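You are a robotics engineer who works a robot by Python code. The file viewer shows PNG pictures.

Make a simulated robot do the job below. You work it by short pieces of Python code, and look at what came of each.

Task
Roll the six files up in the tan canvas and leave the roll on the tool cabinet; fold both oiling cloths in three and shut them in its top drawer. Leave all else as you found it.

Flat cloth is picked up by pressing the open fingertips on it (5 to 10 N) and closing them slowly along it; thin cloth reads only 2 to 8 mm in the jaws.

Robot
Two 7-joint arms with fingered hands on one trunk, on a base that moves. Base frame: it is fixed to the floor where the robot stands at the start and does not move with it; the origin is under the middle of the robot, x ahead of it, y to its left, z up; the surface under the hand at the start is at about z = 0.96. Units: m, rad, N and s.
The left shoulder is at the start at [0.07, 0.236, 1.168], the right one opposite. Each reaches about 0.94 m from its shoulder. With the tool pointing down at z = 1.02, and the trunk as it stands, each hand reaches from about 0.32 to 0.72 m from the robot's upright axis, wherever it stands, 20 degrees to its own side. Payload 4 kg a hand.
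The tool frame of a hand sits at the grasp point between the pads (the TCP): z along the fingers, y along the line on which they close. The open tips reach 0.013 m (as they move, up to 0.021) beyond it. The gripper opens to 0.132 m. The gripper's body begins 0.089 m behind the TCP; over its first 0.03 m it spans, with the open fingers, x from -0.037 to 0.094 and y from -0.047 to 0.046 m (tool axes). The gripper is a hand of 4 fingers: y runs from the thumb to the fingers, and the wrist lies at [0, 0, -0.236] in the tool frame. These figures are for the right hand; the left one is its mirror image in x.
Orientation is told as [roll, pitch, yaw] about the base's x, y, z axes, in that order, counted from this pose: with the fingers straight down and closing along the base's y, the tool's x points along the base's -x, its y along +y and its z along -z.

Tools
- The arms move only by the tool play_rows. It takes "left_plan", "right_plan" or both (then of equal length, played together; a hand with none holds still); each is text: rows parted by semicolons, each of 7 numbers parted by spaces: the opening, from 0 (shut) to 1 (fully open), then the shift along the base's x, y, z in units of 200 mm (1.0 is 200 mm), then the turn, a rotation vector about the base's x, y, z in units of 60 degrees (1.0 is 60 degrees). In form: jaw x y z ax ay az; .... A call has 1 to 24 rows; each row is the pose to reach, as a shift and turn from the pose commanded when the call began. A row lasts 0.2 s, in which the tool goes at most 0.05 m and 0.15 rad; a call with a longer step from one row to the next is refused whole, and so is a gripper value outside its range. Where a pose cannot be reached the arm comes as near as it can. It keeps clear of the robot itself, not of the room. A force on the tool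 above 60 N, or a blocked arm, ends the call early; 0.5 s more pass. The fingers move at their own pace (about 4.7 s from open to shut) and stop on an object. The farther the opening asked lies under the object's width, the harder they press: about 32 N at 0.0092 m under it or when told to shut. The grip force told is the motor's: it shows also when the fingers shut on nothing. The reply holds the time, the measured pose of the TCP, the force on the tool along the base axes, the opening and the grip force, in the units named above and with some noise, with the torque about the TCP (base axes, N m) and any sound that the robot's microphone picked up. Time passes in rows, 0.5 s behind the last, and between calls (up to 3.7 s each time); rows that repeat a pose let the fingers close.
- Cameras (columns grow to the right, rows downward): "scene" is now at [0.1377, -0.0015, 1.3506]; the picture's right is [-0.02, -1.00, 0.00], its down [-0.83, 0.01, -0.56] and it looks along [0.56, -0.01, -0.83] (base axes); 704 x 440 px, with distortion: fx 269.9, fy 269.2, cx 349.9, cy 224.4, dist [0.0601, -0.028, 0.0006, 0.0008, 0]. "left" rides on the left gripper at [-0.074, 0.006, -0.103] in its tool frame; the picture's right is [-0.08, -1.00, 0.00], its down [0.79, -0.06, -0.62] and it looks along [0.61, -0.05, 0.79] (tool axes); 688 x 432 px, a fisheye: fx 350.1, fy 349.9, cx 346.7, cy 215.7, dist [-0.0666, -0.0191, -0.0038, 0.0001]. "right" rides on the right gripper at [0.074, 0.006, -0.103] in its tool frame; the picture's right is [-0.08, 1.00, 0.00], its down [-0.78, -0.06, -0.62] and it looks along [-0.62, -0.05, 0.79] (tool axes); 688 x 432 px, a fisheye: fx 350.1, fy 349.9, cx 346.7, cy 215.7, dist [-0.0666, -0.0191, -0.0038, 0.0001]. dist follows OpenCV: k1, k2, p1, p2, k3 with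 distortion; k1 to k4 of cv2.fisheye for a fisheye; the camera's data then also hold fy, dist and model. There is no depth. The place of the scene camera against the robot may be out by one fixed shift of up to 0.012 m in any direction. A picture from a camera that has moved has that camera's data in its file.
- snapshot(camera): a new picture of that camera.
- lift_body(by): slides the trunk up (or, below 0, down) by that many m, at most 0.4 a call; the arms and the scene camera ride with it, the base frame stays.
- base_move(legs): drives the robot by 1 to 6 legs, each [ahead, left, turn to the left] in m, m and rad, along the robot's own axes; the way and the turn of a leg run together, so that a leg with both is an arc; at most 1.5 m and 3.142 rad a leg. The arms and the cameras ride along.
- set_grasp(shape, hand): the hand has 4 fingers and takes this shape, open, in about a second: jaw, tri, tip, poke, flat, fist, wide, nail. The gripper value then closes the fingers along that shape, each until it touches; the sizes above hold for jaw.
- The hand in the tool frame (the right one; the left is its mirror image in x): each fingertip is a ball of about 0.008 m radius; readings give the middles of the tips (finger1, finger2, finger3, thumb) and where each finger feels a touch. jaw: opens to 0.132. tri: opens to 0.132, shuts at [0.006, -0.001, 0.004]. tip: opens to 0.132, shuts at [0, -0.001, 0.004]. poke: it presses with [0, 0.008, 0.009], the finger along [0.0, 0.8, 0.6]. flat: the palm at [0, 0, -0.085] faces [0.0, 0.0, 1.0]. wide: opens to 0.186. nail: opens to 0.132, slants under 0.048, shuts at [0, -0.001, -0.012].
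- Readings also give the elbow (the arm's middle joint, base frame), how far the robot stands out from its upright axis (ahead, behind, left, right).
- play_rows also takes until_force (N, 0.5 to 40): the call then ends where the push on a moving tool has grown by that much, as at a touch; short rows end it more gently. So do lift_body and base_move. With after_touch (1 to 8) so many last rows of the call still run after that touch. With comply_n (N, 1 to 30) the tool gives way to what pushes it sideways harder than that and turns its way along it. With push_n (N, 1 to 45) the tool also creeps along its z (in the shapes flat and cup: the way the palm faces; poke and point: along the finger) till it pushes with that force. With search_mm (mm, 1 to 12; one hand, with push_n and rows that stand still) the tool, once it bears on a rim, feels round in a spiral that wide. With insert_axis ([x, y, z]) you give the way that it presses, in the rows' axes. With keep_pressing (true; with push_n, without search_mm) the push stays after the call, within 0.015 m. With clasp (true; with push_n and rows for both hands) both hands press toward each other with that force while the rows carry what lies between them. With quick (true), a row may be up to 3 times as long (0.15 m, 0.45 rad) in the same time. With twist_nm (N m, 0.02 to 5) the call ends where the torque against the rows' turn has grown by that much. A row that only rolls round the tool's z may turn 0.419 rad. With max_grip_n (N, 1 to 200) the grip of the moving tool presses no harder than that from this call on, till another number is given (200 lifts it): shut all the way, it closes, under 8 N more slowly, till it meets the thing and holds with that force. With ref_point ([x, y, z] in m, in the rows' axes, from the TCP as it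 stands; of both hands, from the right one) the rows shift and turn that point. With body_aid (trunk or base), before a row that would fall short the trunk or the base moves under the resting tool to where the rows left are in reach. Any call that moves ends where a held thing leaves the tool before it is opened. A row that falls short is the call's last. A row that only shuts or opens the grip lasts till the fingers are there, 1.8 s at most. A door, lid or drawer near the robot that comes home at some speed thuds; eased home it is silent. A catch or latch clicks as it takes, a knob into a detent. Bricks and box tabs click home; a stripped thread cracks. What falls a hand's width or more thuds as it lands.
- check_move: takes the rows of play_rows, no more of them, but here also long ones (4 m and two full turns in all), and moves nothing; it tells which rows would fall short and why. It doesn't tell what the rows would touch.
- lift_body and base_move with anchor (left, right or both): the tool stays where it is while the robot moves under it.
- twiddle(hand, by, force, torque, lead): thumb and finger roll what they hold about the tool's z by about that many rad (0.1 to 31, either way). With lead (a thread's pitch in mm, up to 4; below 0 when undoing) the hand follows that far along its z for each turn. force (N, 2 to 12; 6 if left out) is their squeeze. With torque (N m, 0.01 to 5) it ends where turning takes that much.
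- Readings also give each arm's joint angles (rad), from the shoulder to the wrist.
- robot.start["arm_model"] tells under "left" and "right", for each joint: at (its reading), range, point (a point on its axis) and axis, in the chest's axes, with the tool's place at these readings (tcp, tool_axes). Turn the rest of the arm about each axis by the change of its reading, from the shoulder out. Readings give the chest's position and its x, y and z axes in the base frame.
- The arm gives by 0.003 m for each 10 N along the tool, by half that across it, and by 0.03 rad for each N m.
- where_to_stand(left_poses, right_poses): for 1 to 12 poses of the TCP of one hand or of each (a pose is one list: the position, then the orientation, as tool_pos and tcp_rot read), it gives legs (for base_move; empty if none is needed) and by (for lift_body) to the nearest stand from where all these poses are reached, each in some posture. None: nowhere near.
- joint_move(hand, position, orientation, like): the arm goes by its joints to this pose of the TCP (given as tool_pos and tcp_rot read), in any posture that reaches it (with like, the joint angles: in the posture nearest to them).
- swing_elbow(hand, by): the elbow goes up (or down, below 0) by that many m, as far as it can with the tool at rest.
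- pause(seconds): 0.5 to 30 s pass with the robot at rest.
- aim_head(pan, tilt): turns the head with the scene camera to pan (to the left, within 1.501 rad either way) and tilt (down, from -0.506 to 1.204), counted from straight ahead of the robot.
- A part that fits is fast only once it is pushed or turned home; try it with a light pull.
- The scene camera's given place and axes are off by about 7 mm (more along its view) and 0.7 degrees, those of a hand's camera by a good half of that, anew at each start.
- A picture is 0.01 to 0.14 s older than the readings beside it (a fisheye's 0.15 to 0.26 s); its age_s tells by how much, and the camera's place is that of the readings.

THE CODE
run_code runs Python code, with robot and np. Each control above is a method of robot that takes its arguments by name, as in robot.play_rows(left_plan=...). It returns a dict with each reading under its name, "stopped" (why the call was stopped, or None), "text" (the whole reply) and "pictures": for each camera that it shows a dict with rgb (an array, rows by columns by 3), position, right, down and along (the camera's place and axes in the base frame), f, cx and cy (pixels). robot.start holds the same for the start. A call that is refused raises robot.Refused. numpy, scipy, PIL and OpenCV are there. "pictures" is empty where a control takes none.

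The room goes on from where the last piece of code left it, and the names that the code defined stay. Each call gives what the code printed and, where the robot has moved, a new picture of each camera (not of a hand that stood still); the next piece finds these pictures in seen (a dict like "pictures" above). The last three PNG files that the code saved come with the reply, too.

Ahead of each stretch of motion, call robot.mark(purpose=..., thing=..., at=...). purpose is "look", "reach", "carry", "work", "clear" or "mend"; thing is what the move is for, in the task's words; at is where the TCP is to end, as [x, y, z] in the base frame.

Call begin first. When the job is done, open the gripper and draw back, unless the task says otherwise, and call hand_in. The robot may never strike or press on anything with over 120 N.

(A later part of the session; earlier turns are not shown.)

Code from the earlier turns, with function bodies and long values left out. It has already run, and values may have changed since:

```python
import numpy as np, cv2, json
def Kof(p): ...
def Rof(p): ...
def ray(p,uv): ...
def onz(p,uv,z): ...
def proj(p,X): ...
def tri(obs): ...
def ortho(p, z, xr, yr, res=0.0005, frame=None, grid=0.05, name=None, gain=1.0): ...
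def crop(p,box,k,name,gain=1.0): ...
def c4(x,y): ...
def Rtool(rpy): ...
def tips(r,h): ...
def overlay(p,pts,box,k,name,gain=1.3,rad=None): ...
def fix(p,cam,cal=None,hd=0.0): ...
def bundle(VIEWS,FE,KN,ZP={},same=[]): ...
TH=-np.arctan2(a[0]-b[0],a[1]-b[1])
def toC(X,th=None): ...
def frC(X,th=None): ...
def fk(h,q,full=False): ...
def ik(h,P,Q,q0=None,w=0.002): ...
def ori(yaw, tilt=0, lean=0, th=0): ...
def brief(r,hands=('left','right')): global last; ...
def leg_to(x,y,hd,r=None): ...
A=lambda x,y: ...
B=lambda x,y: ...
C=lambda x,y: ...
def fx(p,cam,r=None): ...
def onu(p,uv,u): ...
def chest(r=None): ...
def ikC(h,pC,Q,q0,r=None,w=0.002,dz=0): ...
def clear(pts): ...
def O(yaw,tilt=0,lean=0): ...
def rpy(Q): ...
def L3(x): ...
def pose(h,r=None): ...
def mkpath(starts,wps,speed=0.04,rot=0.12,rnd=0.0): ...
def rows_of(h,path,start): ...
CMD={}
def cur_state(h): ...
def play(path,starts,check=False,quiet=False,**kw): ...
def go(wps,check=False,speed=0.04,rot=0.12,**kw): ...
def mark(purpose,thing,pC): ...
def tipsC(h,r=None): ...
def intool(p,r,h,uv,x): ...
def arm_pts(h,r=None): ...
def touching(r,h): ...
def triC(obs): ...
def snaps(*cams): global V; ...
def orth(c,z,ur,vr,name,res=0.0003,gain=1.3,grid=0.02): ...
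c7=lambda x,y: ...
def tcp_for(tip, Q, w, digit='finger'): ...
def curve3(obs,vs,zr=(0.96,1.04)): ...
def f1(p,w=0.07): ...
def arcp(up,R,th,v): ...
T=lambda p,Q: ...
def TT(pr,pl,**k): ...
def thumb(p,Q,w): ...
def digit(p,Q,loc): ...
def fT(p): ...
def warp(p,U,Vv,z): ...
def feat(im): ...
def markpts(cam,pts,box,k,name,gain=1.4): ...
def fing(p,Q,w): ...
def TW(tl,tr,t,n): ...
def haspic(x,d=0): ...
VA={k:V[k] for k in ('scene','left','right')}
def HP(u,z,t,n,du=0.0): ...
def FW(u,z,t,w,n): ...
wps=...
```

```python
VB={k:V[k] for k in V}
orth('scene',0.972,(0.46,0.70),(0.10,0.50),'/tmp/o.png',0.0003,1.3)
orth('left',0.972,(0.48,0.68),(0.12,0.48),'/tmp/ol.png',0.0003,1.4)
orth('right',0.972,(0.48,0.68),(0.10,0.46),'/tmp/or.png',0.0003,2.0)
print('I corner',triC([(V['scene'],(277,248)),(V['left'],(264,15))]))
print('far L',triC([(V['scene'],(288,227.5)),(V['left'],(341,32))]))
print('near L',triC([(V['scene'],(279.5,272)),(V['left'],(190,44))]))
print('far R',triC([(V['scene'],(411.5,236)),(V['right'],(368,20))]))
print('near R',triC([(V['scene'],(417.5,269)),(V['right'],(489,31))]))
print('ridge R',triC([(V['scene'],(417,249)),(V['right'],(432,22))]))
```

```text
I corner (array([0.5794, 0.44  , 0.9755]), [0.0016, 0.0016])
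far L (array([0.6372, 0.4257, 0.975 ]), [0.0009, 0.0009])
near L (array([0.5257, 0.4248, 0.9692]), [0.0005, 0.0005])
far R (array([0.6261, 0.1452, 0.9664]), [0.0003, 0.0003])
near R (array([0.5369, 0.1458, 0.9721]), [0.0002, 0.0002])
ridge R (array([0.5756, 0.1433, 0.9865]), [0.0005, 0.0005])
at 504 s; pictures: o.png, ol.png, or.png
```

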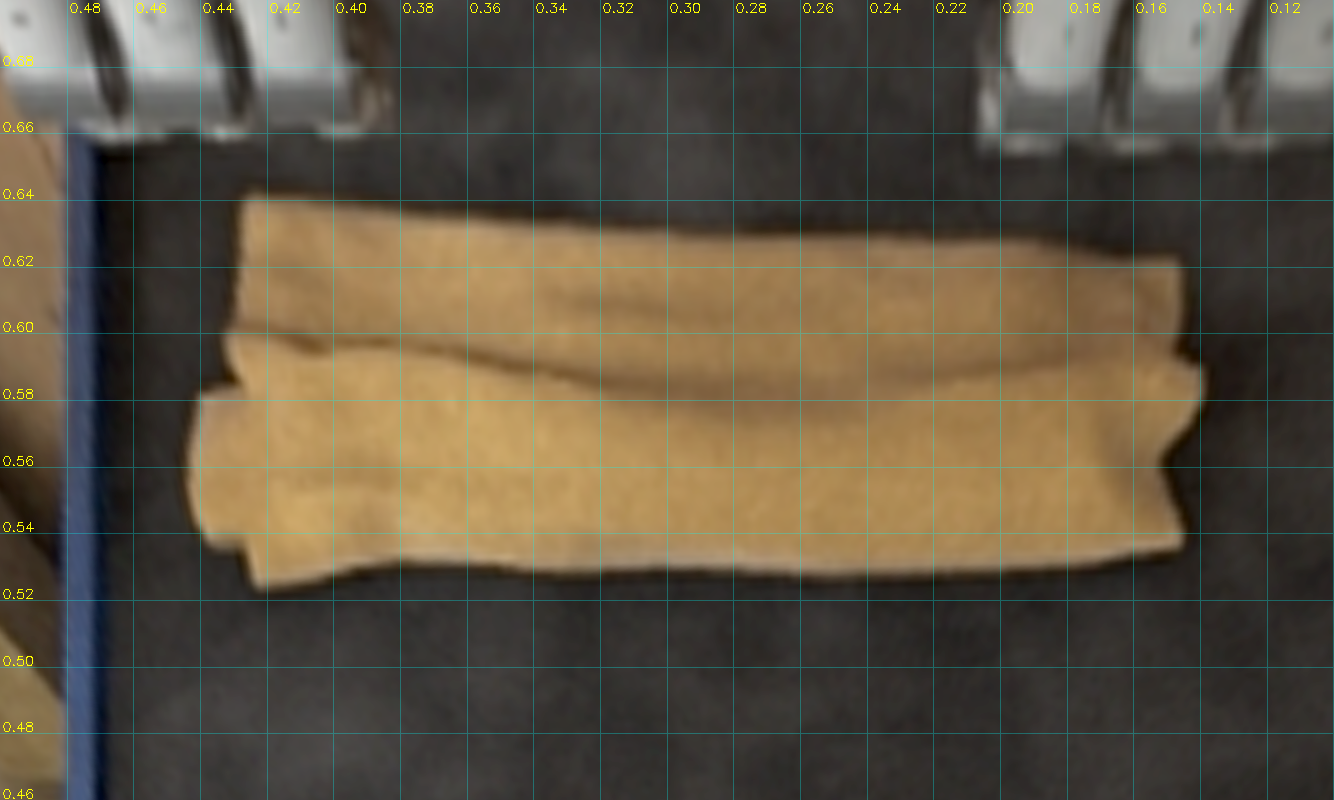

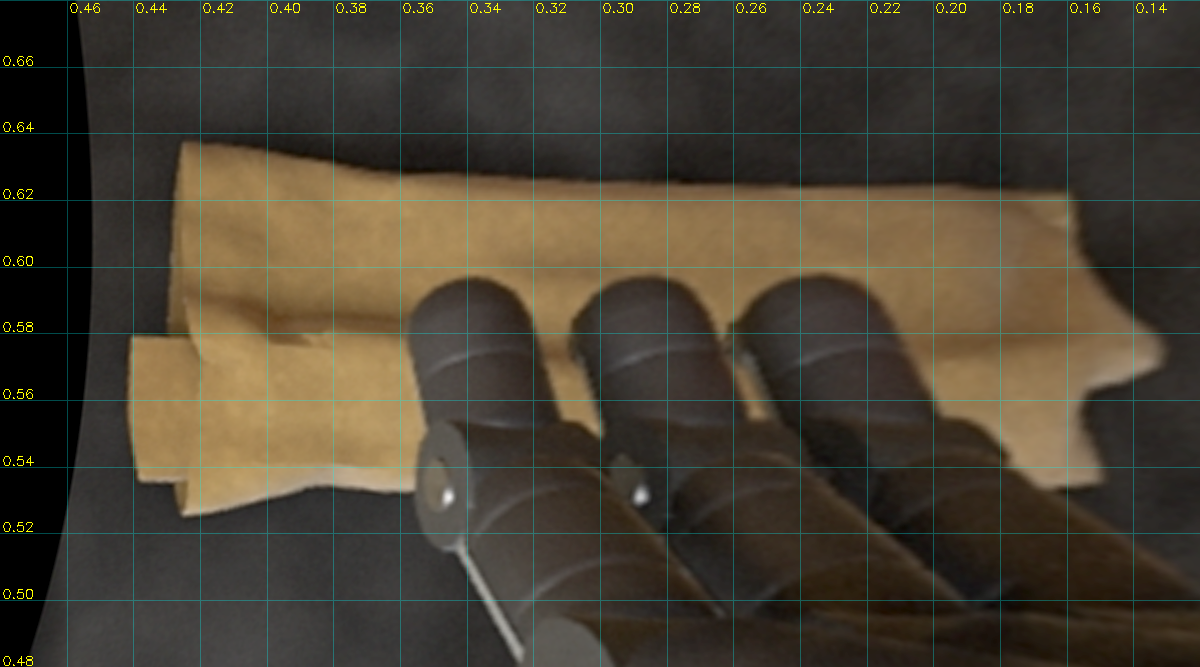

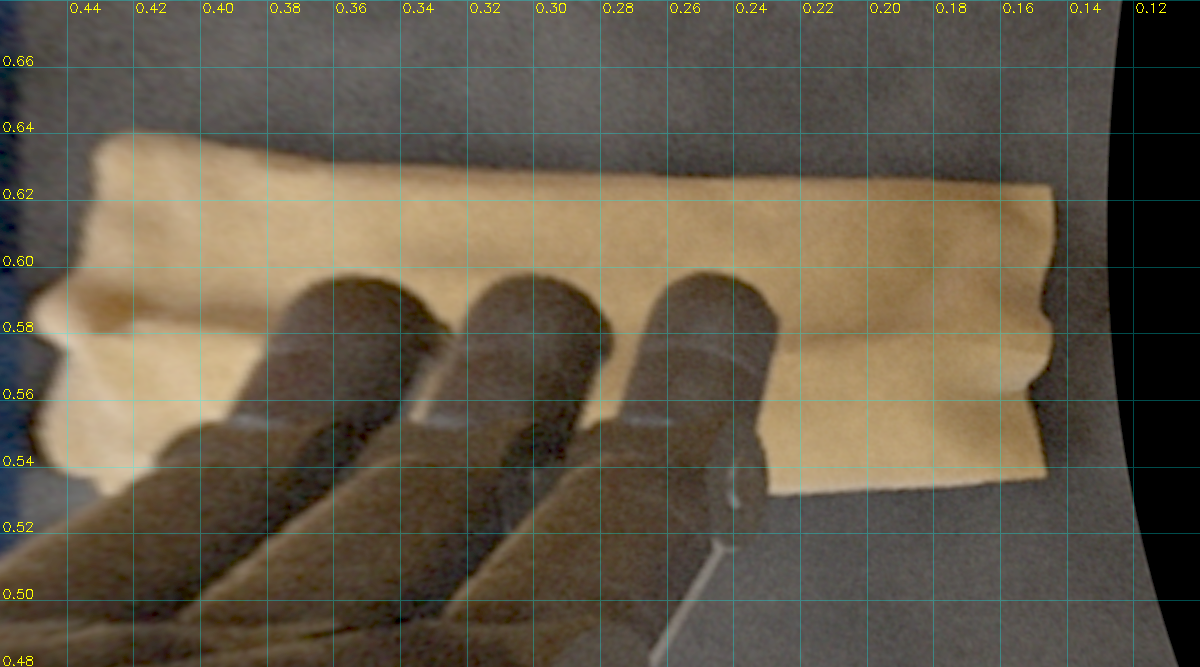

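```python
print(last['text'])
am=robot.start['arm_model']
for h in ('left','right'):
    m=am[h]
    js=m['joints'] if isinstance(m,dict) and 'joints' in m else m
    print(h, js)
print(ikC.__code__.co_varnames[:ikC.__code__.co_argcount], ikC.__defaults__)
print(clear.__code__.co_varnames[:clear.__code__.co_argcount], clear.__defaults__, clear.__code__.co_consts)
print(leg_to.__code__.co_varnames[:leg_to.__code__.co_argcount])
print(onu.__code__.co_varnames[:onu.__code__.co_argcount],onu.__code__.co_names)
print(O(90,0),O(90,90))
```

```text
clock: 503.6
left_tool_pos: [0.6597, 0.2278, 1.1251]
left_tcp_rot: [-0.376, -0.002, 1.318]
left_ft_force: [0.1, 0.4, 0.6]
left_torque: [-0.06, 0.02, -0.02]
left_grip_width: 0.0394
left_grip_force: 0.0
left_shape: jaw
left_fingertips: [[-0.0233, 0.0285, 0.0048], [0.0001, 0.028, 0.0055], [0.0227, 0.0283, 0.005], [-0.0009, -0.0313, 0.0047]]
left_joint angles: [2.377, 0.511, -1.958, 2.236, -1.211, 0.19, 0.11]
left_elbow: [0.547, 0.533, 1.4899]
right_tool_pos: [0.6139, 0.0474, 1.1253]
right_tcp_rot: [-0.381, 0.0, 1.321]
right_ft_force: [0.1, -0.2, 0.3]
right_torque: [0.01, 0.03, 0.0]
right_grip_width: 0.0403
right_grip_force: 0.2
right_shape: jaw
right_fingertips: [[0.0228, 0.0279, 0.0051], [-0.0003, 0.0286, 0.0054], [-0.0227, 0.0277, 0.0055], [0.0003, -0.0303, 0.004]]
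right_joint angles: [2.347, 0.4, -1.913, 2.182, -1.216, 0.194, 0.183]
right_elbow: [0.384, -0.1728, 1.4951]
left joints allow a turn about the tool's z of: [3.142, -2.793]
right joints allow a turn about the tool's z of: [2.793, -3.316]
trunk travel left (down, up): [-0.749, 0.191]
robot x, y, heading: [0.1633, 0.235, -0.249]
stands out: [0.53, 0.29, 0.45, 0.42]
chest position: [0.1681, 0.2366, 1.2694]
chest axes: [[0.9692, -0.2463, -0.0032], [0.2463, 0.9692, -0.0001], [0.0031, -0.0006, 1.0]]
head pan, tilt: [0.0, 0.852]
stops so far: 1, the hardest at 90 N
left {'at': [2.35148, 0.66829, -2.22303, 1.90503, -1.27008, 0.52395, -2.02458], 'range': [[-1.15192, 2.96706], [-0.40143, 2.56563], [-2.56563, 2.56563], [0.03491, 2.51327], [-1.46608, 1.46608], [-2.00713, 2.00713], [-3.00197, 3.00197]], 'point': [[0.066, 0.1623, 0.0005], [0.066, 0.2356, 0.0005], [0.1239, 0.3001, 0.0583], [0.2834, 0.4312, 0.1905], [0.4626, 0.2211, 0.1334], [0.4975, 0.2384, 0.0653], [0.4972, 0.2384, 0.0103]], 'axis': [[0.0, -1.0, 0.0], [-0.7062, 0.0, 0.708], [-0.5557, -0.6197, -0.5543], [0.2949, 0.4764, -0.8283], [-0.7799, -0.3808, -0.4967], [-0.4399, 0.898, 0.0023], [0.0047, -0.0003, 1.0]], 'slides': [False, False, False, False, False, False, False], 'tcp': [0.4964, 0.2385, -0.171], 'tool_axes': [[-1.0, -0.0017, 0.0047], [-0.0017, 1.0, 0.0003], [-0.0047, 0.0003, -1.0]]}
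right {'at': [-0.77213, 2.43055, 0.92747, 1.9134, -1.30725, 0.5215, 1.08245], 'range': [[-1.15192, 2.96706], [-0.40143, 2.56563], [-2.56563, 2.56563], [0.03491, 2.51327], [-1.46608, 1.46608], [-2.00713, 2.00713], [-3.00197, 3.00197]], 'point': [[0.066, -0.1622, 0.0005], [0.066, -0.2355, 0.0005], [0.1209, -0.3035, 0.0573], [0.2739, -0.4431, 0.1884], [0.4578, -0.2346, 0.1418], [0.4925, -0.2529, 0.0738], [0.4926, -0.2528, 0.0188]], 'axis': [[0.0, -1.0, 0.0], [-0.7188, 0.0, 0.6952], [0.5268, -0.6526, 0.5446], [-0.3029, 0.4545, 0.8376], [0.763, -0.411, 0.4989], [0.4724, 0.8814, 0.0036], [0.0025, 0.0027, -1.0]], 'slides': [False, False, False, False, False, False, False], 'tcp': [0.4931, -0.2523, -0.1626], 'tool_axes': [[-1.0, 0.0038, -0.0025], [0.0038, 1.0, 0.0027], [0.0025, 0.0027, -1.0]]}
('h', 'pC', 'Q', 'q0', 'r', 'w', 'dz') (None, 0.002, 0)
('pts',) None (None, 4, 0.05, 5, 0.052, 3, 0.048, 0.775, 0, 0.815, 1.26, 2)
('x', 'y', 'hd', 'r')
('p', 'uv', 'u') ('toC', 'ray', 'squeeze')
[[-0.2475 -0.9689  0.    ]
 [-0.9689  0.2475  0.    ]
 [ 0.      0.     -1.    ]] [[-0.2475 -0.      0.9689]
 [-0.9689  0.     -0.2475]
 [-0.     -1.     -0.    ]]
at 504 s; pictures: none, as the robot has not moved
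```

```python
snaps('scene','left','right')
crop(V['scene'],(520,295,640,385),9,'/tmp/s.png',1.2)
crop(V['right'],(540,20,688,420),3,'/tmp/r.png',1.6)
crop(V['left'],(0,0,160,380),3,'/tmp/l.png',1.3)
```

```text
at 504 s; pictures: s.png, r.png, l.png
```

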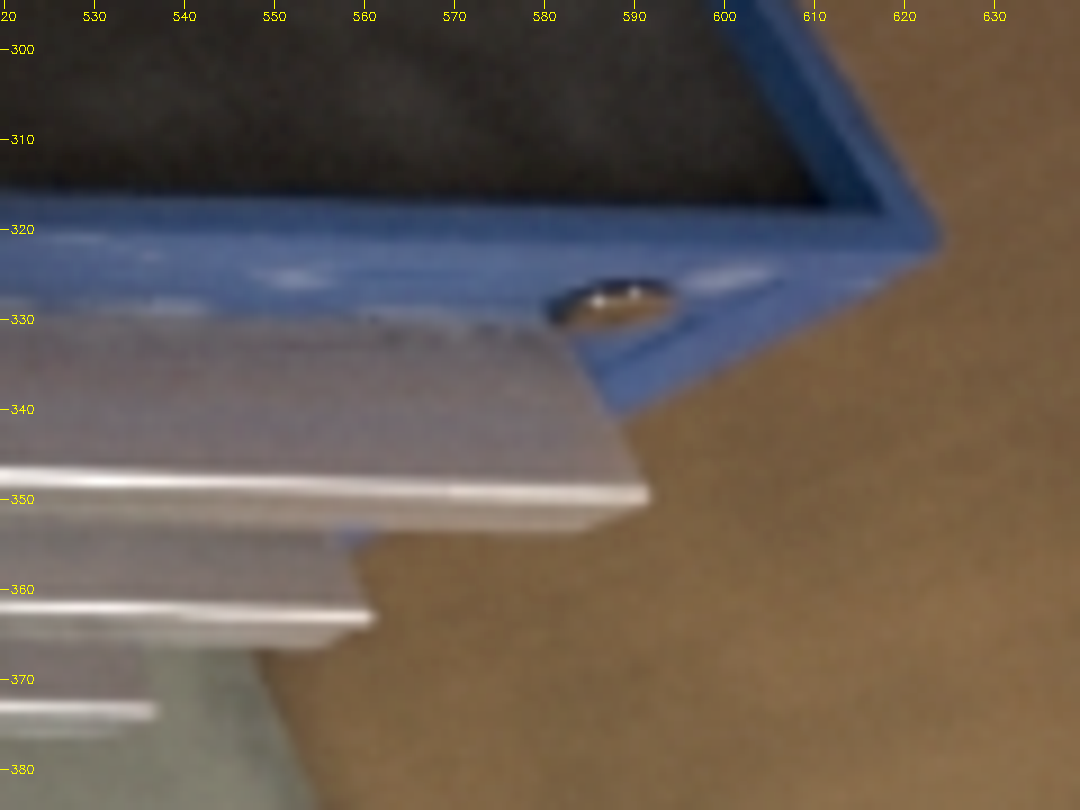

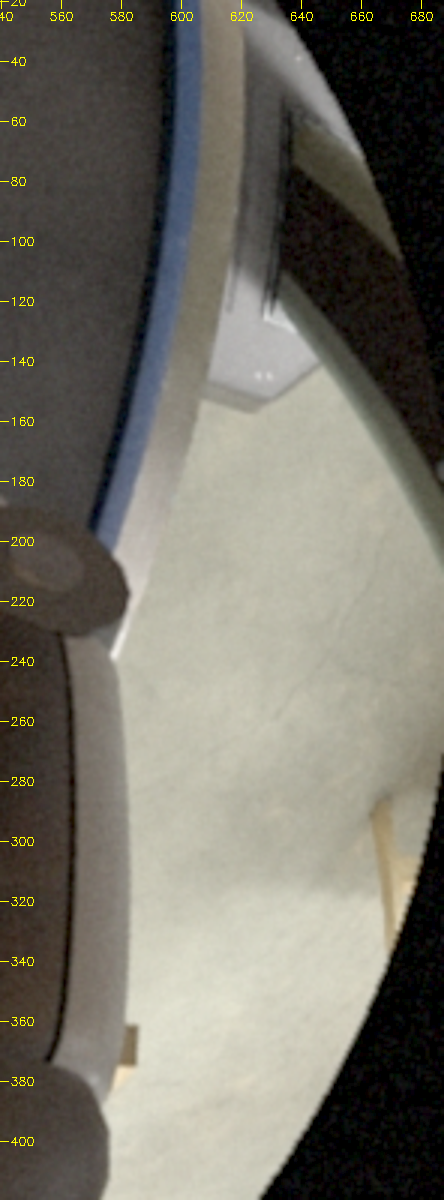

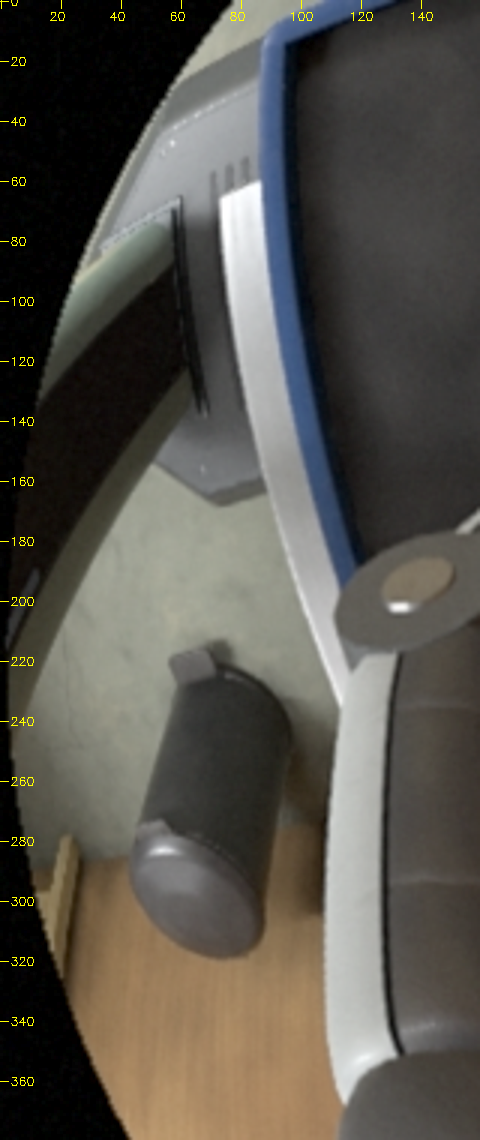

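```python
for nm,uv in (('top1',(591.5,349.5)),('bot1',(583,353.5)),('top2',(561,363)),('bot2',(555.5,366)),('top3',(537,373.5))):
    print(nm,np.round(onu(V['scene'],uv,0.404),4))
print('ledge back',np.round(toC(onz(V['scene'],(587.5,341),0.929)),4))
for nm,uv in (('bin pedal',(65,220)),('bin base',(85,228)),('bin base2',(96,245)),('bin base3',(57,232))):
    print(nm,np.round(toC(onz(V['left'],uv,0.02)),3))
for nm,uv in (('table leg',(20,279)),):
    print(nm,np.round(toC(onz(V['left'],uv,0.0)),3))
print('table leg R',np.round(toC(onz(V['right'],(666,287),0.0)),3))
print('column foot', [np.round(toC(onz(V['left'],uv,z)),3).tolist() for uv in ((59,66),(68,137)) for z in (0.2,0.3)])
print('column foot R', [np.round(toC(onz(V['right'],uv,z)),3).tolist() for uv in ((631,123),) for z in (0.2,0.3)])
print(np.round(toC(np.array(last['chest position'])),4), np.round(toC(V['scene']['position']),4))
```

```text
top1 [ 0.404  -0.1419  0.9368]
bot1 [ 0.404  -0.1426  0.9127]
top2 [ 0.404  -0.1414  0.8467]
bot2 [ 0.404  -0.1437  0.8233]
top3 [ 0.404  -0.1406  0.7562]
ledge back [ 0.4209 -0.1491  0.929 ]
bin pedal [-0.246 -0.295  0.02 ]
bin base [-0.147 -0.36   0.02 ]
bin base2 [-0.125 -0.464  0.02 ]
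bin base3 [-0.33  -0.346  0.02 ]
table leg [-0.886 -0.603  0.   ]
table leg R [-0.859  1.253  0.   ]
column foot [[0.006, 0.387, 0.2], [0.058, 0.394, 0.3], [0.007, 0.129, 0.2], [0.059, 0.161, 0.3]]
column foot R [[-0.003, 0.398, 0.2], [0.05, 0.37, 0.3]]
[0.1043 0.2708 1.2694] [0.2479 0.278  1.4494]
at 504 s; pictures: none, as the robot has not moved
```

```python
def ik_at(h,p,Q,u0,v0,dz,q0):
    c=toC(np.array(last['robot x, y, heading'][:2]+[0.0]))
    sh=np.array([c[0]-u0,c[1]-v0,0])
    q,e,er,pts=ikC(h,np.array(p,float)+sh,Q,q0,dz=dz)
    return q,e,er,np.array(pts)-sh
def chain(h,seq,u0,v0,dz,q0=None,show=True):
    q=np.array(last[h+'_joint angles']) if q0 is None else q0
    worst=0;out=[]
    prev=None
    for p,(yw,t) in seq:
        if prev is not None:
            for f in (0.25,0.5,0.75):
                pp=np.array(prev[0])*(1-f)+np.array(p)*f
                q,e,er,pts=ik_at(h,pp,O(prev[1][0]*(1-f)+yw*f,prev[1][1]*(1-f)+t*f),u0,v0,dz,q)
        q,e,er,pts=ik_at(h,p,O(yw,t),u0,v0,dz,q)
        prev=(p,(yw,t))
        out.append((e,er,q,pts))
        if show: print('  ',h,p,t,'e %.3f %.3f'%(e,er),np.round(q,2),'elbow',np.round(pts[3],2))
    return out
print(toC(np.array(last['robot x, y, heading'][:2]+[0.0])))
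for u0,v0,dz in ((-0.06,0.14,0.0),(-0.06,0.14,0.06),(-0.10,0.20,0.0)):
    print('stand',u0,v0,dz)
    chain('right',[((0.40,0.07,1.125),(90,22)),((0.38,0.10,0.95),(90,80)),((0.415,0.10,0.917),(90,85)),((0.14,0.10,0.917),(90,85))],u0,v0,dz)
    for vl,vr in ((0.405,0.205),(0.09,-0.11)):
        for h,v in (('left',vl),('right',vr)):
            chain(h,[((0.45,v,1.125),(90,22)),((0.787,v,1.278),(90,125)),((0.36,v,1.15),(90,35)),((0.29,v,0.885),(90,30))],u0,v0,dz)
```

```text
[0.1001 0.2681 0.    ]
stand -0.06 0.14 0.0
   right (0.4, 0.07, 1.125) 22 e 0.000 0.000 [ 2.36  0.4  -1.89  2.24 -1.22  0.2   0.25] elbow [ 0.25 -0.2   1.5 ]
   right (0.38, 0.1, 0.95) 80 e 0.041 0.428 [ 2.01 -0.38 -2.44  2.33 -1.45 -0.89  1.28] elbow [0.31 0.06 1.38]
   right (0.415, 0.1, 0.917) 85 e 0.041 0.446 [ 1.86 -0.38 -2.55  2.14 -1.45 -0.99  1.21] elbow [0.32 0.05 1.34]
   right (0.14, 0.1, 0.917) 85 e 0.109 0.959 [ 1.92 -0.38 -2.06  2.49 -1.45 -0.44  1.31] elbow [0.31 0.06 1.36]
   left (0.45, 0.405, 1.125) 22 e 0.000 0.000 [ 2.43  0.92 -2.12  2.2  -1.27  0.13 -0.35] elbow [0.17 0.64 1.43]
   left (0.787, 0.405, 1.278) 125 e 0.000 0.000 [ 1.69  0.45 -2.55  1.09  1.21 -0.9  -1.54] elbow [0.33 0.52 1.28]
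   left (0.36, 0.405, 1.15) 35 e 0.022 0.126 [ 2.48  1.1  -1.89  2.49 -1.45  0.17 -0.2 ] elbow [0.13 0.68 1.41]
   left (0.29, 0.405, 0.885) 30 e 0.031 0.065 [ 0.11  1.07 -0.46  2.49 -1.45 -0.92 -0.7 ] elbow [0.06 0.68 1.1 ]
   right (0.45, 0.205, 1.125) 22 e 0.000 0.000 [ 2.28  0.01 -1.88  1.79 -1.2   0.26  0.21] elbow [ 0.28 -0.07  1.49]
   right (0.787, 0.205, 1.278) 125 e 0.000 0.002 [ 1.71 -0.21 -2.55  0.83  0.41 -1.31 -1.01] elbow [ 0.35 -0.    1.29]
   right (0.36, 0.205, 1.15) 35 e 0.040 0.366 [ 0.57  0.05 -0.94  2.42  0.   -1.99 -2.2 ] elbow [ 0.22 -0.09  0.99]
   right (0.29, 0.205, 0.885) 30 e 0.000 0.000 [ 0.48  0.2  -1.39  2.18 -0.02 -1.97 -1.73] elbow [ 0.18 -0.13  0.97]
   left (0.45, 0.09, 1.125) 22 e 0.000 0.000 [ 2.29  0.03 -1.89  1.81 -1.19  0.25  0.2 ] elbow [0.28 0.36 1.49]
   left (0.787, 0.09, 1.278) 125 e 0.000 0.002 [ 1.71 -0.18 -2.55  0.84  0.48 -1.3  -1.07] elbow [0.35 0.3  1.29]
   left (0.36, 0.09, 1.15) 35 e 0.040 0.365 [ 0.56  0.07 -0.92  2.44 -0.   -1.99 -2.22] elbow [0.21 0.38 0.98]
   left (0.29, 0.09, 0.885) 30 e 0.000 0.000 [ 0.47  0.23 -1.38  2.2  -0.02 -1.96 -1.74] elbow [0.17 0.43 0.96]
   right (0.45, -0.11, 1.125) 22 e 0.000 0.000 [ 2.41  0.9  -2.1   2.21 -1.28  0.13 -0.32] elbow [ 0.18 -0.35  1.44]
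   right (0.787, -0.11, 1.278) 125 e 0.000 0.000 [ 1.69  0.44 -2.55  1.09  1.22 -0.91 -1.55] elbow [ 0.33 -0.22  1.28]
   right (0.36, -0.11, 1.15) 35 e 0.022 0.130 [ 2.46  1.06 -1.86  2.49 -1.45  0.17 -0.16] elbow [ 0.14 -0.38  1.42]
   right (0.29, -0.11, 0.885) 30 e 0.033 0.066 [ 0.36  1.11 -0.75  2.49 -1.45 -0.94 -0.55] elbow [ 0.09 -0.39  1.11]
stand -0.06 0.14 0.06
   right (0.4, 0.07, 1.125) 22 e 0.000 0.000 [ 2.25  0.36 -1.96  2.28 -1.18  0.03  0.29] elbow [ 0.28 -0.19  1.53]
   right (0.38, 0.1, 0.95) 80 e 0.042 0.448 [ 1.79 -0.38 -2.55  2.16 -1.45 -1.    1.22] elbow [0.32 0.05 1.37]
   right (0.415, 0.1, 0.917) 85 e 0.006 0.051 [ 1.31  0.03 -2.55  1.9  -0.26 -1.99 -0.36] elbow [ 0.34 -0.08  1.22]
   right (0.14, 0.1, 0.917) 85 e 0.068 0.620 [ 1.16  0.06 -2.55  2.35 -0.26 -1.99 -0.42] elbow [ 0.32 -0.09  1.17]
   left (0.45, 0.405, 1.125) 22 e 0.000 0.000 [ 2.32  0.93 -2.19  2.24 -1.19 -0.02 -0.33] elbow [0.19 0.64 1.47]
   left (0.787, 0.405, 1.278) 125 e 0.000 0.000 [ 1.54  0.41 -2.53  0.94  1.28 -0.89 -1.54] elbow [0.33 0.5  1.29]
   left (0.36, 0.405, 1.15) 35 e 0.028 0.159 [ 2.18  1.14 -1.8   2.49 -1.45 -0.02 -0.23] elbow [0.16 0.68 1.42]
   left (0.29, 0.405, 0.885) 30 e 0.000 0.002 [-0.08  1.26 -0.71  2.47 -0.54 -1.11 -1.32] elbow [0.02 0.7  1.2 ]
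   right (0.45, 0.205, 1.125) 22 e 0.000 0.000 [ 2.18 -0.02 -1.94  1.82 -1.16  0.13  0.25] elbow [ 0.3  -0.06  1.52]
   right (0.787, 0.205, 1.278) 125 e 0.000 0.001 [ 1.48 -0.24 -2.55  0.57  0.66 -1.22 -1.23] elbow [0.34 0.01 1.27]
   right (0.36, 0.205, 1.15) 35 e 0.029 0.261 [ 0.55  0.11 -1.02  2.37  0.   -1.99 -2.12] elbow [ 0.21 -0.1   1.04]
   right (0.29, 0.205, 0.885) 30 e 0.000 0.000 [ 0.5   0.25 -1.49  2.07 -0.02 -1.81 -1.63] elbow [ 0.18 -0.15  1.03]
   left (0.45, 0.09, 1.125) 22 e 0.000 0.000 [ 2.18  0.01 -1.94  1.84 -1.15  0.12  0.25] elbow [0.3  0.35 1.52]
   left (0.787, 0.09, 1.278) 125 e 0.000 0.001 [ 1.48 -0.22 -2.55  0.6   0.7  -1.22 -1.26] elbow [0.34 0.29 1.27]
   left (0.36, 0.09, 1.15) 35 e 0.029 0.260 [ 0.53  0.12 -1.    2.39  0.   -1.99 -2.14] elbow [0.2  0.4  1.04]
   left (0.29, 0.09, 0.885) 30 e 0.000 0.000 [ 0.49  0.28 -1.48  2.09 -0.03 -1.81 -1.63] elbow [0.17 0.44 1.03]
   right (0.45, -0.11, 1.125) 22 e 0.000 0.000 [ 2.31  0.91 -2.17  2.24 -1.19 -0.02 -0.3 ] elbow [ 0.2  -0.35  1.47]
   right (0.787, -0.11, 1.278) 125 e 0.000 0.000 [ 1.54  0.39 -2.54  0.94  1.28 -0.91 -1.55] elbow [ 0.34 -0.21  1.29]
   right (0.36, -0.11, 1.15) 35 e 0.029 0.163 [ 2.18  1.09 -1.8   2.49 -1.45 -0.02 -0.18] elbow [ 0.17 -0.39  1.43]
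   right (0.29, -0.11, 0.885) 30 e 0.000 0.002 [ 0.23  1.28 -1.03  2.47 -0.54 -1.13 -1.22] elbow [ 0.05 -0.42  1.21]
stand -0.1 0.2 0.0
   right (0.4, 0.07, 1.125) 22 e 0.000 0.000 [ 2.36  0.56 -1.99  2.19 -1.22  0.16  0.02] elbow [ 0.2  -0.19  1.48]
   right (0.38, 0.1, 0.95) 80 e 0.031 0.368 [ 2.02 -0.38 -2.55  2.31 -1.45 -0.86  1.34] elbow [0.27 0.11 1.38]
   right (0.415, 0.1, 0.917) 85 e 0.000 0.000 [ 1.48  0.19 -2.55  2.06 -0.4  -1.99 -0.24] elbow [ 0.31 -0.08  1.21]
   right (0.14, 0.1, 0.917) 85 e 0.084 0.535 [ 1.32  0.25 -2.55  2.49 -0.36 -1.99 -0.36] elbow [ 0.29 -0.1   1.16]
   left (0.45, 0.405, 1.125) 22 e 0.000 0.000 [ 2.36  0.7  -2.11  2.06 -1.19  0.15 -0.26] elbow [0.18 0.64 1.46]
   left (0.787, 0.405, 1.278) 125 e 0.000 0.000 [ 1.65  0.28 -2.55  0.88  0.99 -0.96 -1.33] elbow [0.31 0.52 1.27]
   left (0.36, 0.405, 1.15) 35 e 0.005 0.030 [ 2.32  0.86 -1.77  2.49 -1.45  0.01  0.05] elbow [0.16 0.68 1.43]
   left (0.29, 0.405, 0.885) 30 e 0.006 0.012 [ 1.44  0.8  -1.93  2.49 -1.45 -0.92  0.15] elbow [0.23 0.67 1.22]
   right (0.45, 0.205, 1.125) 22 e 0.000 0.000 [ 2.27  0.16 -1.95  1.8  -1.18  0.23  0.06] elbow [ 0.24 -0.06  1.48]
   right (0.787, 0.205, 1.278) 125 e 0.000 0.001 [ 1.63 -0.13 -2.55  0.67  0.52 -1.15 -1.06] elbow [0.31 0.03 1.26]
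   right (0.36, 0.205, 1.15) 35 e 0.035 0.316 [ 0.51  0.1  -0.76  2.44  0.   -1.99 -2.38] elbow [ 0.16 -0.05  0.98]
   right (0.29, 0.205, 0.885) 30 e 0.000 0.000 [ 0.38  0.35 -1.19  2.25 -0.03 -1.88 -1.9 ] elbow [ 0.11 -0.12  0.96]
   left (0.45, 0.09, 1.125) 22 e 0.000 0.000 [ 2.26 -0.16 -1.94  1.5  -1.17  0.33  0.1 ] elbow [0.24 0.36 1.48]
   left (0.787, 0.09, 1.278) 125 e 0.011 0.052 [ 1.52 -0.38 -2.52  0.33  0.22 -1.01 -0.9 ] elbow [0.28 0.29 1.23]
   left (0.36, 0.09, 1.15) 35 e 0.034 0.298 [ 0.69 -0.11 -0.94  2.16 -0.   -1.99 -2.19] elbow [0.2  0.38 1.02]
   left (0.29, 0.09, 0.885) 30 e 0.000 0.000 [ 0.51  0.06 -1.33  1.98  0.01 -1.92 -1.81] elbow [0.15 0.43 0.97]
   right (0.45, -0.11, 1.125) 22 e 0.000 0.000 [ 2.41  0.98 -2.17  2.03 -1.27  0.13 -0.57] elbow [ 0.13 -0.31  1.42]
   right (0.787, -0.11, 1.278) 125 e 0.000 0.000 [ 1.61  0.46 -2.48  0.82  1.04 -0.76 -1.3 ] elbow [ 0.29 -0.17  1.26]
   right (0.36, -0.11, 1.15) 35 e 0.002 0.009 [ 2.56  1.28 -2.03  2.49 -1.43 -0.01 -0.38] elbow [ 0.05 -0.36  1.37]
   right (0.29, -0.11, 0.885) 30 e 0.000 0.001 [-0.14  1.29 -0.22  2.49 -1.13 -0.84 -0.92] elbow [-0.01 -0.36  1.16]
at 504 s; pictures: none, as the robot has not moved
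```

```python
for u0,v0,dz in ((-0.17,0.29,0.08),):
    print('A',u0,v0,dz)
    for q7 in (1.57,-1.57):
        o=chain('right',[((0.35,0.10,0.917),(90,88)),((0.415,0.10,0.917),(90,88)),((0.14,0.10,0.917),(90,88))],u0,v0,dz,q0=np.array([0.2,0.2,0,1.2,0,0.3,q7]))
    for h,v in (('left',0.395),('right',0.195)):
        chain(h,[((0.37,v,1.13),(90,70)),((0.30,v,1.04),(90,55)),((0.38,v,0.96),(90,45)),((0.29,v,0.885),(90,38))],u0,v0,dz,q0=np.array([0.2,0.3,0,1.8,0,-0.5,-1.57]))
for u0,v0,dz in ((0.0,0.29,0.08),(-0.04,0.29,0.08)):
    print('B',u0,v0,dz)
    for h,v in (('left',0.405),('right',0.205)):
        chain(h,[((0.60,v,1.15),(90,100)),((0.787,v,1.278),(90,130))],u0,v0,dz,q0=np.array([0.5,0.3,0,1.5,0,0.3,-1.57]))
crop(VA['right'],(400,150,688,432),4,'/tmp/r.png',1.4)
crop(VA['left'],(0,100,290,432),4,'/tmp/l.png',1.4)
```

```text
A -0.17 0.29 0.08
   right (0.35, 0.1, 0.917) 88 e 0.000 0.000 [-0.46 -0.3   0.17  1.84 -0.28  0.15  2.89] elbow [-0.22  0.15  1.04]
   right (0.415, 0.1, 0.917) 88 e 0.000 0.000 [-0.28 -0.28  0.18  1.71 -0.24  0.1   2.89] elbow [-0.16  0.15  1.02]
   right (0.14, 0.1, 0.917) 88 e 0.000 0.000 [-1.02 -0.31  0.16  2.02 -0.4   0.52  2.9 ] elbow [-0.37  0.16  1.15]
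   right (0.35, 0.1, 0.917) 88 e 0.000 0.000 [-0.39  0.27 -0.44  1.83  0.51  0.12 -2.98] elbow [-0.2  -0.02  1.03]
   right (0.415, 0.1, 0.917) 88 e 0.000 0.000 [-0.22  0.24 -0.42  1.7   0.46  0.06 -2.96] elbow [-0.15 -0.01  1.01]
   right (0.14, 0.1, 0.917) 88 e 0.000 0.000 [-0.86  0.4  -0.58  2.    0.76  0.46 -2.97] elbow [-0.33 -0.06  1.12]
   left (0.37, 0.395, 1.13) 70 e 0.000 0.001 [ 0.77  0.64 -1.03  2.38 -1.07 -1.68 -0.93] elbow [0.12 0.71 1.15]
   left (0.3, 0.395, 1.04) 55 e 0.000 0.000 [ 0.46  0.65 -0.95  2.43 -0.88 -1.68 -1.18] elbow [0.05 0.72 1.1 ]
   left (0.38, 0.395, 0.96) 45 e 0.000 0.000 [ 0.59  0.61 -0.99  2.06 -0.87 -1.38 -1.19] elbow [0.08 0.71 1.11]
   left (0.29, 0.395, 0.885) 38 e 0.000 0.000 [ 0.61  0.69 -1.3   2.12 -0.73 -1.39 -1.06] elbow [0.07 0.73 1.12]
   right (0.37, 0.195, 1.13) 70 e 0.000 0.001 [ 0.77  0.63 -1.03  2.38 -1.06 -1.69 -0.94] elbow [ 0.12 -0.12  1.15]
   right (0.3, 0.195, 1.04) 55 e 0.000 0.000 [ 0.46  0.63 -0.96  2.43 -0.87 -1.69 -1.18] elbow [ 0.05 -0.13  1.09]
   right (0.38, 0.195, 0.96) 45 e 0.000 0.000 [ 0.59  0.6  -0.99  2.06 -0.86 -1.39 -1.19] elbow [ 0.08 -0.12  1.11]
   right (0.29, 0.195, 0.885) 38 e 0.000 0.000 [ 0.6   0.68 -1.29  2.12 -0.74 -1.4  -1.06] elbow [ 0.07 -0.14  1.12]
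B 0.0 0.29 0.08
   left (0.6, 0.405, 1.15) 100 e 0.002 0.019 [ 0.64  0.57 -1.52  2.02  1.45 -0.48 -2.98] elbow [0.26 0.69 1.1 ]
   left (0.787, 0.405, 1.278) 130 e 0.000 0.000 [ 0.95  0.27 -1.37  1.11  1.22 -0.1  -2.42] elbow [0.35 0.59 1.16]
   right (0.6, 0.205, 1.15) 100 e 0.004 0.042 [ 0.65  0.52 -1.53  1.98  1.45 -0.47 -2.98] elbow [ 0.26 -0.09  1.1 ]
   right (0.787, 0.205, 1.278) 130 e 0.000 0.000 [ 0.95  0.22 -1.37  1.07  1.23 -0.1  -2.44] elbow [0.36 0.01 1.15]
B -0.04 0.29 0.08
   left (0.6, 0.405, 1.15) 100 e 0.000 0.001 [ 0.45  0.48 -1.16  1.94  1.14 -0.42 -2.98] elbow [0.18 0.66 1.07]
   left (0.787, 0.405, 1.278) 130 e 0.000 0.000 [ 0.87  0.13 -1.    0.94  0.99  0.19 -2.49] elbow [0.31 0.55 1.14]
   right (0.6, 0.205, 1.15) 100 e 0.000 0.002 [ 0.57  0.45 -1.32  1.89  1.28 -0.47 -2.98] elbow [ 0.21 -0.07  1.08]
   right (0.787, 0.205, 1.278) 130 e 0.000 0.000 [ 0.93  0.09 -1.15  0.85  1.09  0.1  -2.41] elbow [0.32 0.06 1.15]
at 504 s; pictures: r.png, l.png
```

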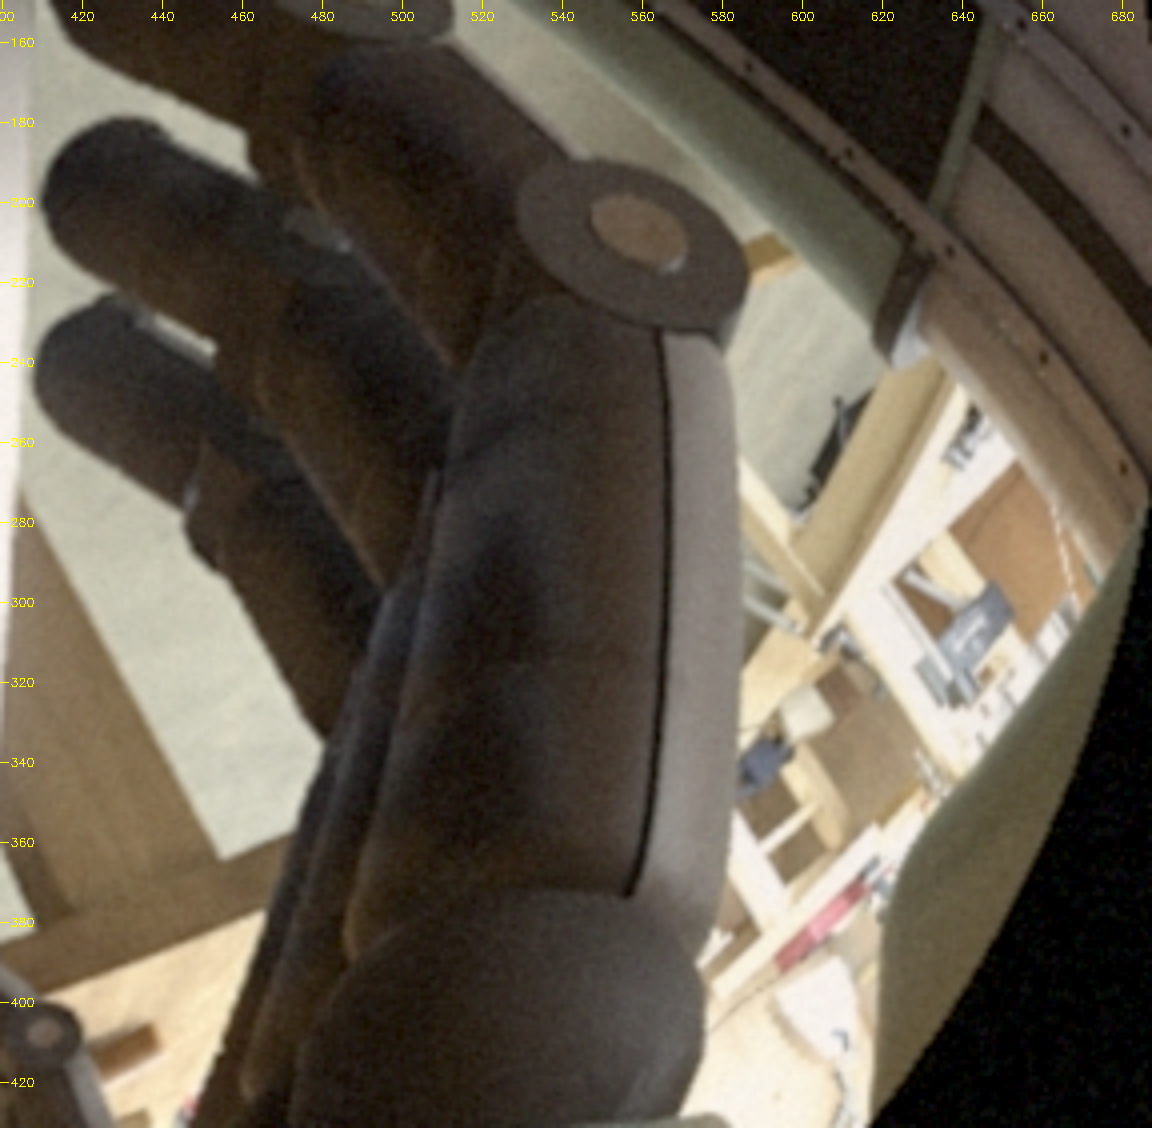

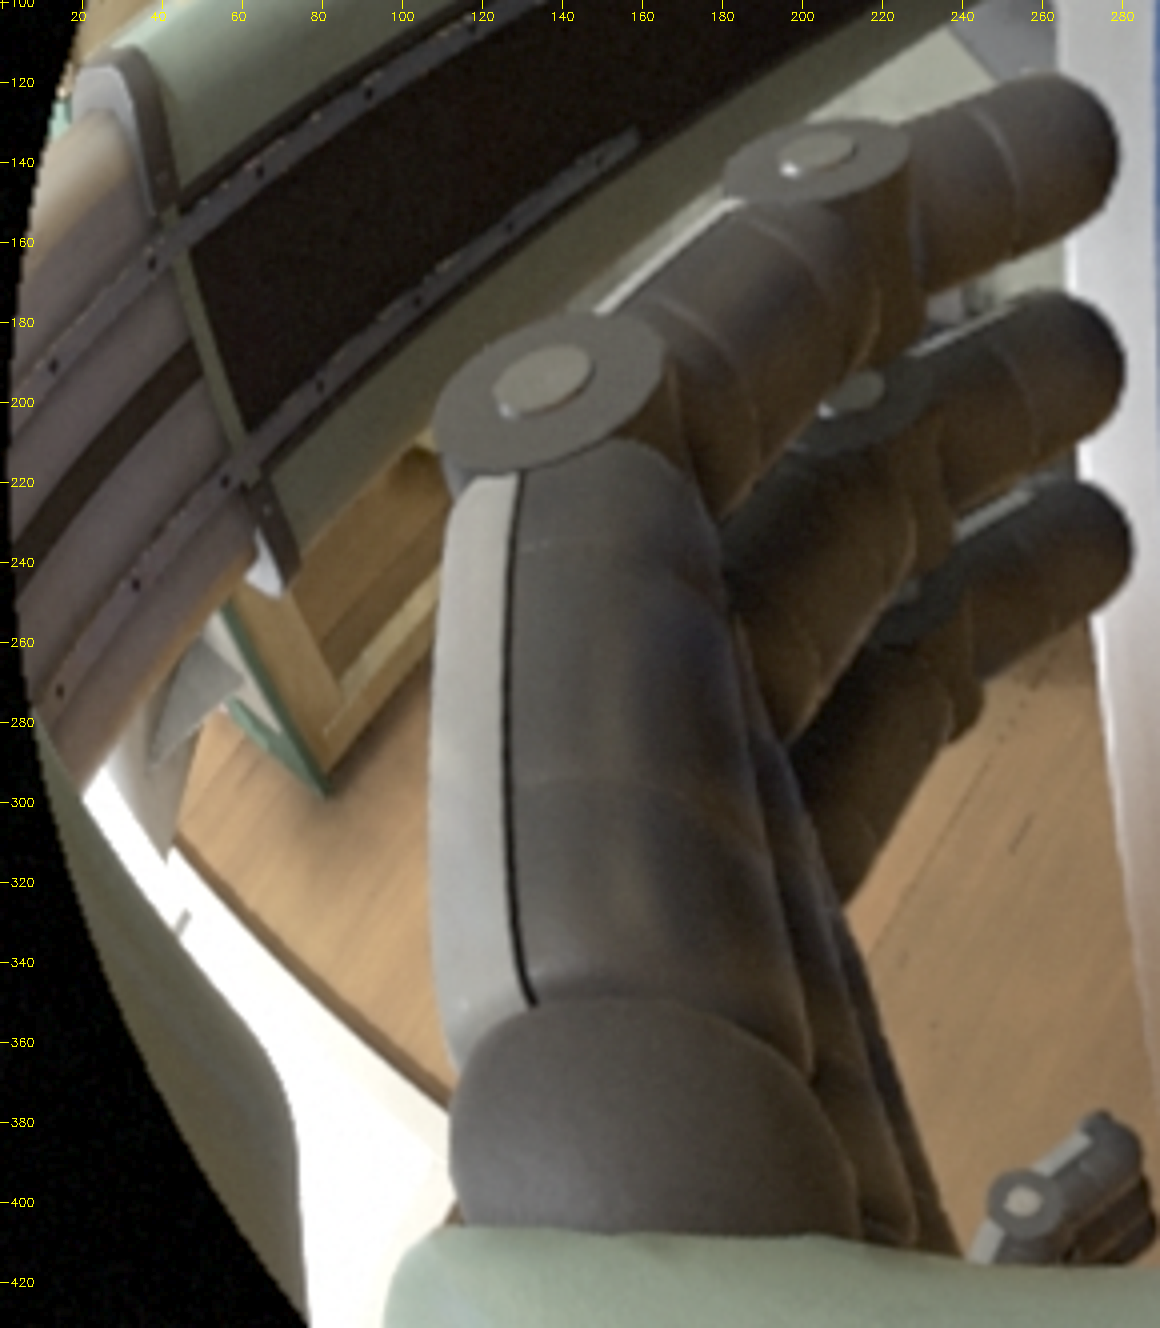

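```python
print('table corner',[np.round(toC(onz(VA['left'],(81,298),z)),2).tolist() for z in (0.72,0.8,0.85)])
def baseC():
    x,y,hd=last['robot x, y, heading']; c=toC(np.array([x,y,0.0])); return c[0],c[1],hd-TH
def leg_C(u,v):
    p=frC(np.array([u,v,0.0])); return leg_to(p[0],p[1],TH)
leg=leg_C(-0.17,0.28); print(leg)
mark('reach','top drawer',np.array([0.31,0.21,1.205]))
r=robot.base_move(legs=[leg]); brief(r); CMD.clear()
r=robot.lift_body(by=0.08); brief(r); CMD.clear()
print(baseC())
snaps('scene','left','right')
```

```text
table corner [[-0.91, -0.73, 0.72], [-0.6, -0.47, 0.8], [-0.41, -0.3, 0.85]]
[-0.2700610986506362, 0.01204163832329783, -0.0010598247848743192]
t 505.4 stopped: None base [-0.1014, 0.3173, -0.248] chest z 1.2695
  left C [0.3033 0.3963 1.1265] rot [-0.379, -0.002, 1.318] F [0.1 0.7 0.8] w 0.0394 gf 0.0 q [2.372, 0.511, -1.962, 2.225, -1.21, 0.188, 0.101]
  right C [0.3036 0.2105 1.1265] rot [-0.384, 0.0, 1.321] F [-0.3 -0.2  0.3] w 0.0403 gf 0.1 q [2.344, 0.398, -1.916, 2.173, -1.215, 0.192, 0.176]
   > stops so far: 1, the hardest at 90 N
t 506.9 stopped: None base [-0.1014, 0.3173, -0.248] chest z 1.3494
  left C [0.3068 0.3967 1.2045] rot [-0.374, -0.002, 1.318] F [0.2 0.3 0.6] w 0.0394 gf 0.1 q [2.374, 0.513, -1.958, 2.234, -1.213, 0.188, 0.106]
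  right C [0.3072 0.2102 1.2045] rot [-0.379, 0.0, 1.321] F [ 0.1 -0.3  0.4] w 0.0403 gf 0.0 q [2.346, 0.4, -1.913, 2.18, -1.216, 0.194, 0.182]
   > stops so far: 1, the hardest at 90 N
(np.float64(-0.17676588699377133), np.float64(0.2823385754644684), np.float64(0.00205982478487432))
at 507 s; pictures: scene, right, left
```

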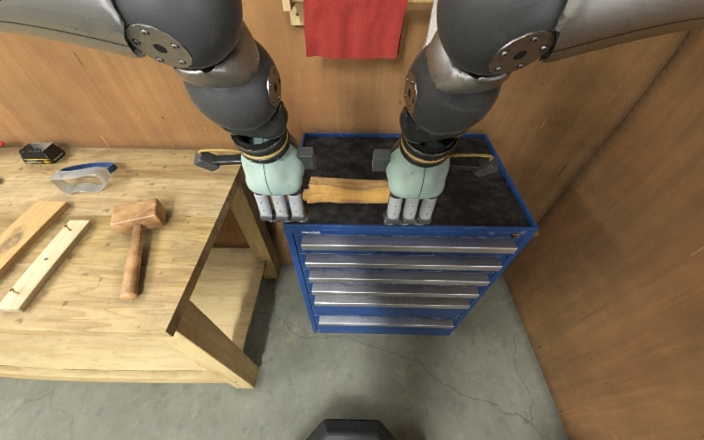

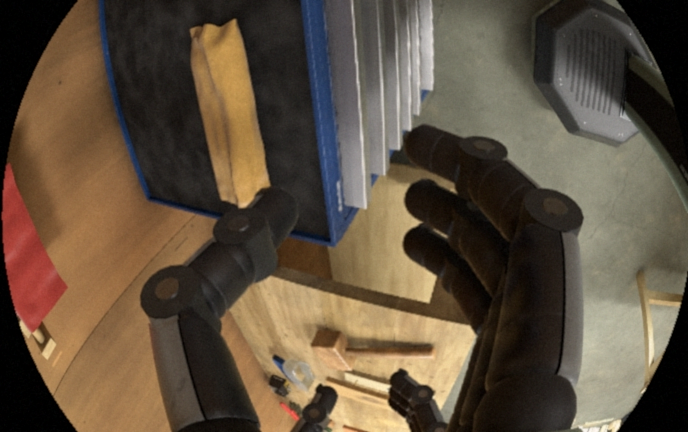

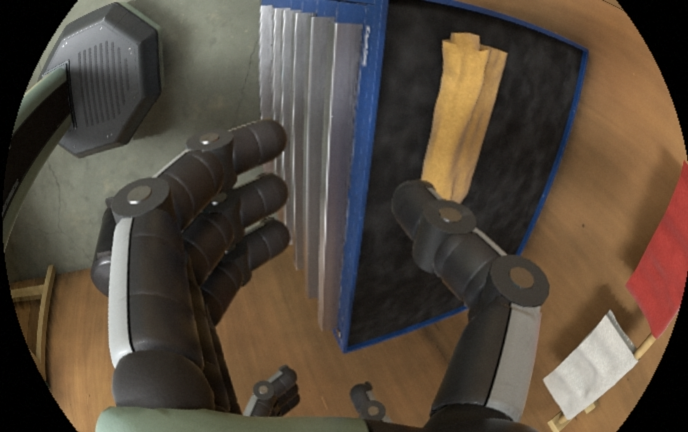

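```python
crop(V['scene'],(275,205,545,300),5,'/tmp/s.png',1.2)
crop(V['right'],(300,160,410,260),9,'/tmp/r.png',1.3)
crop(V['left'],(290,0,400,80),9,'/tmp/l.png',1.3)
```

```text
at 507 s; pictures: s.png, r.png, l.png
```

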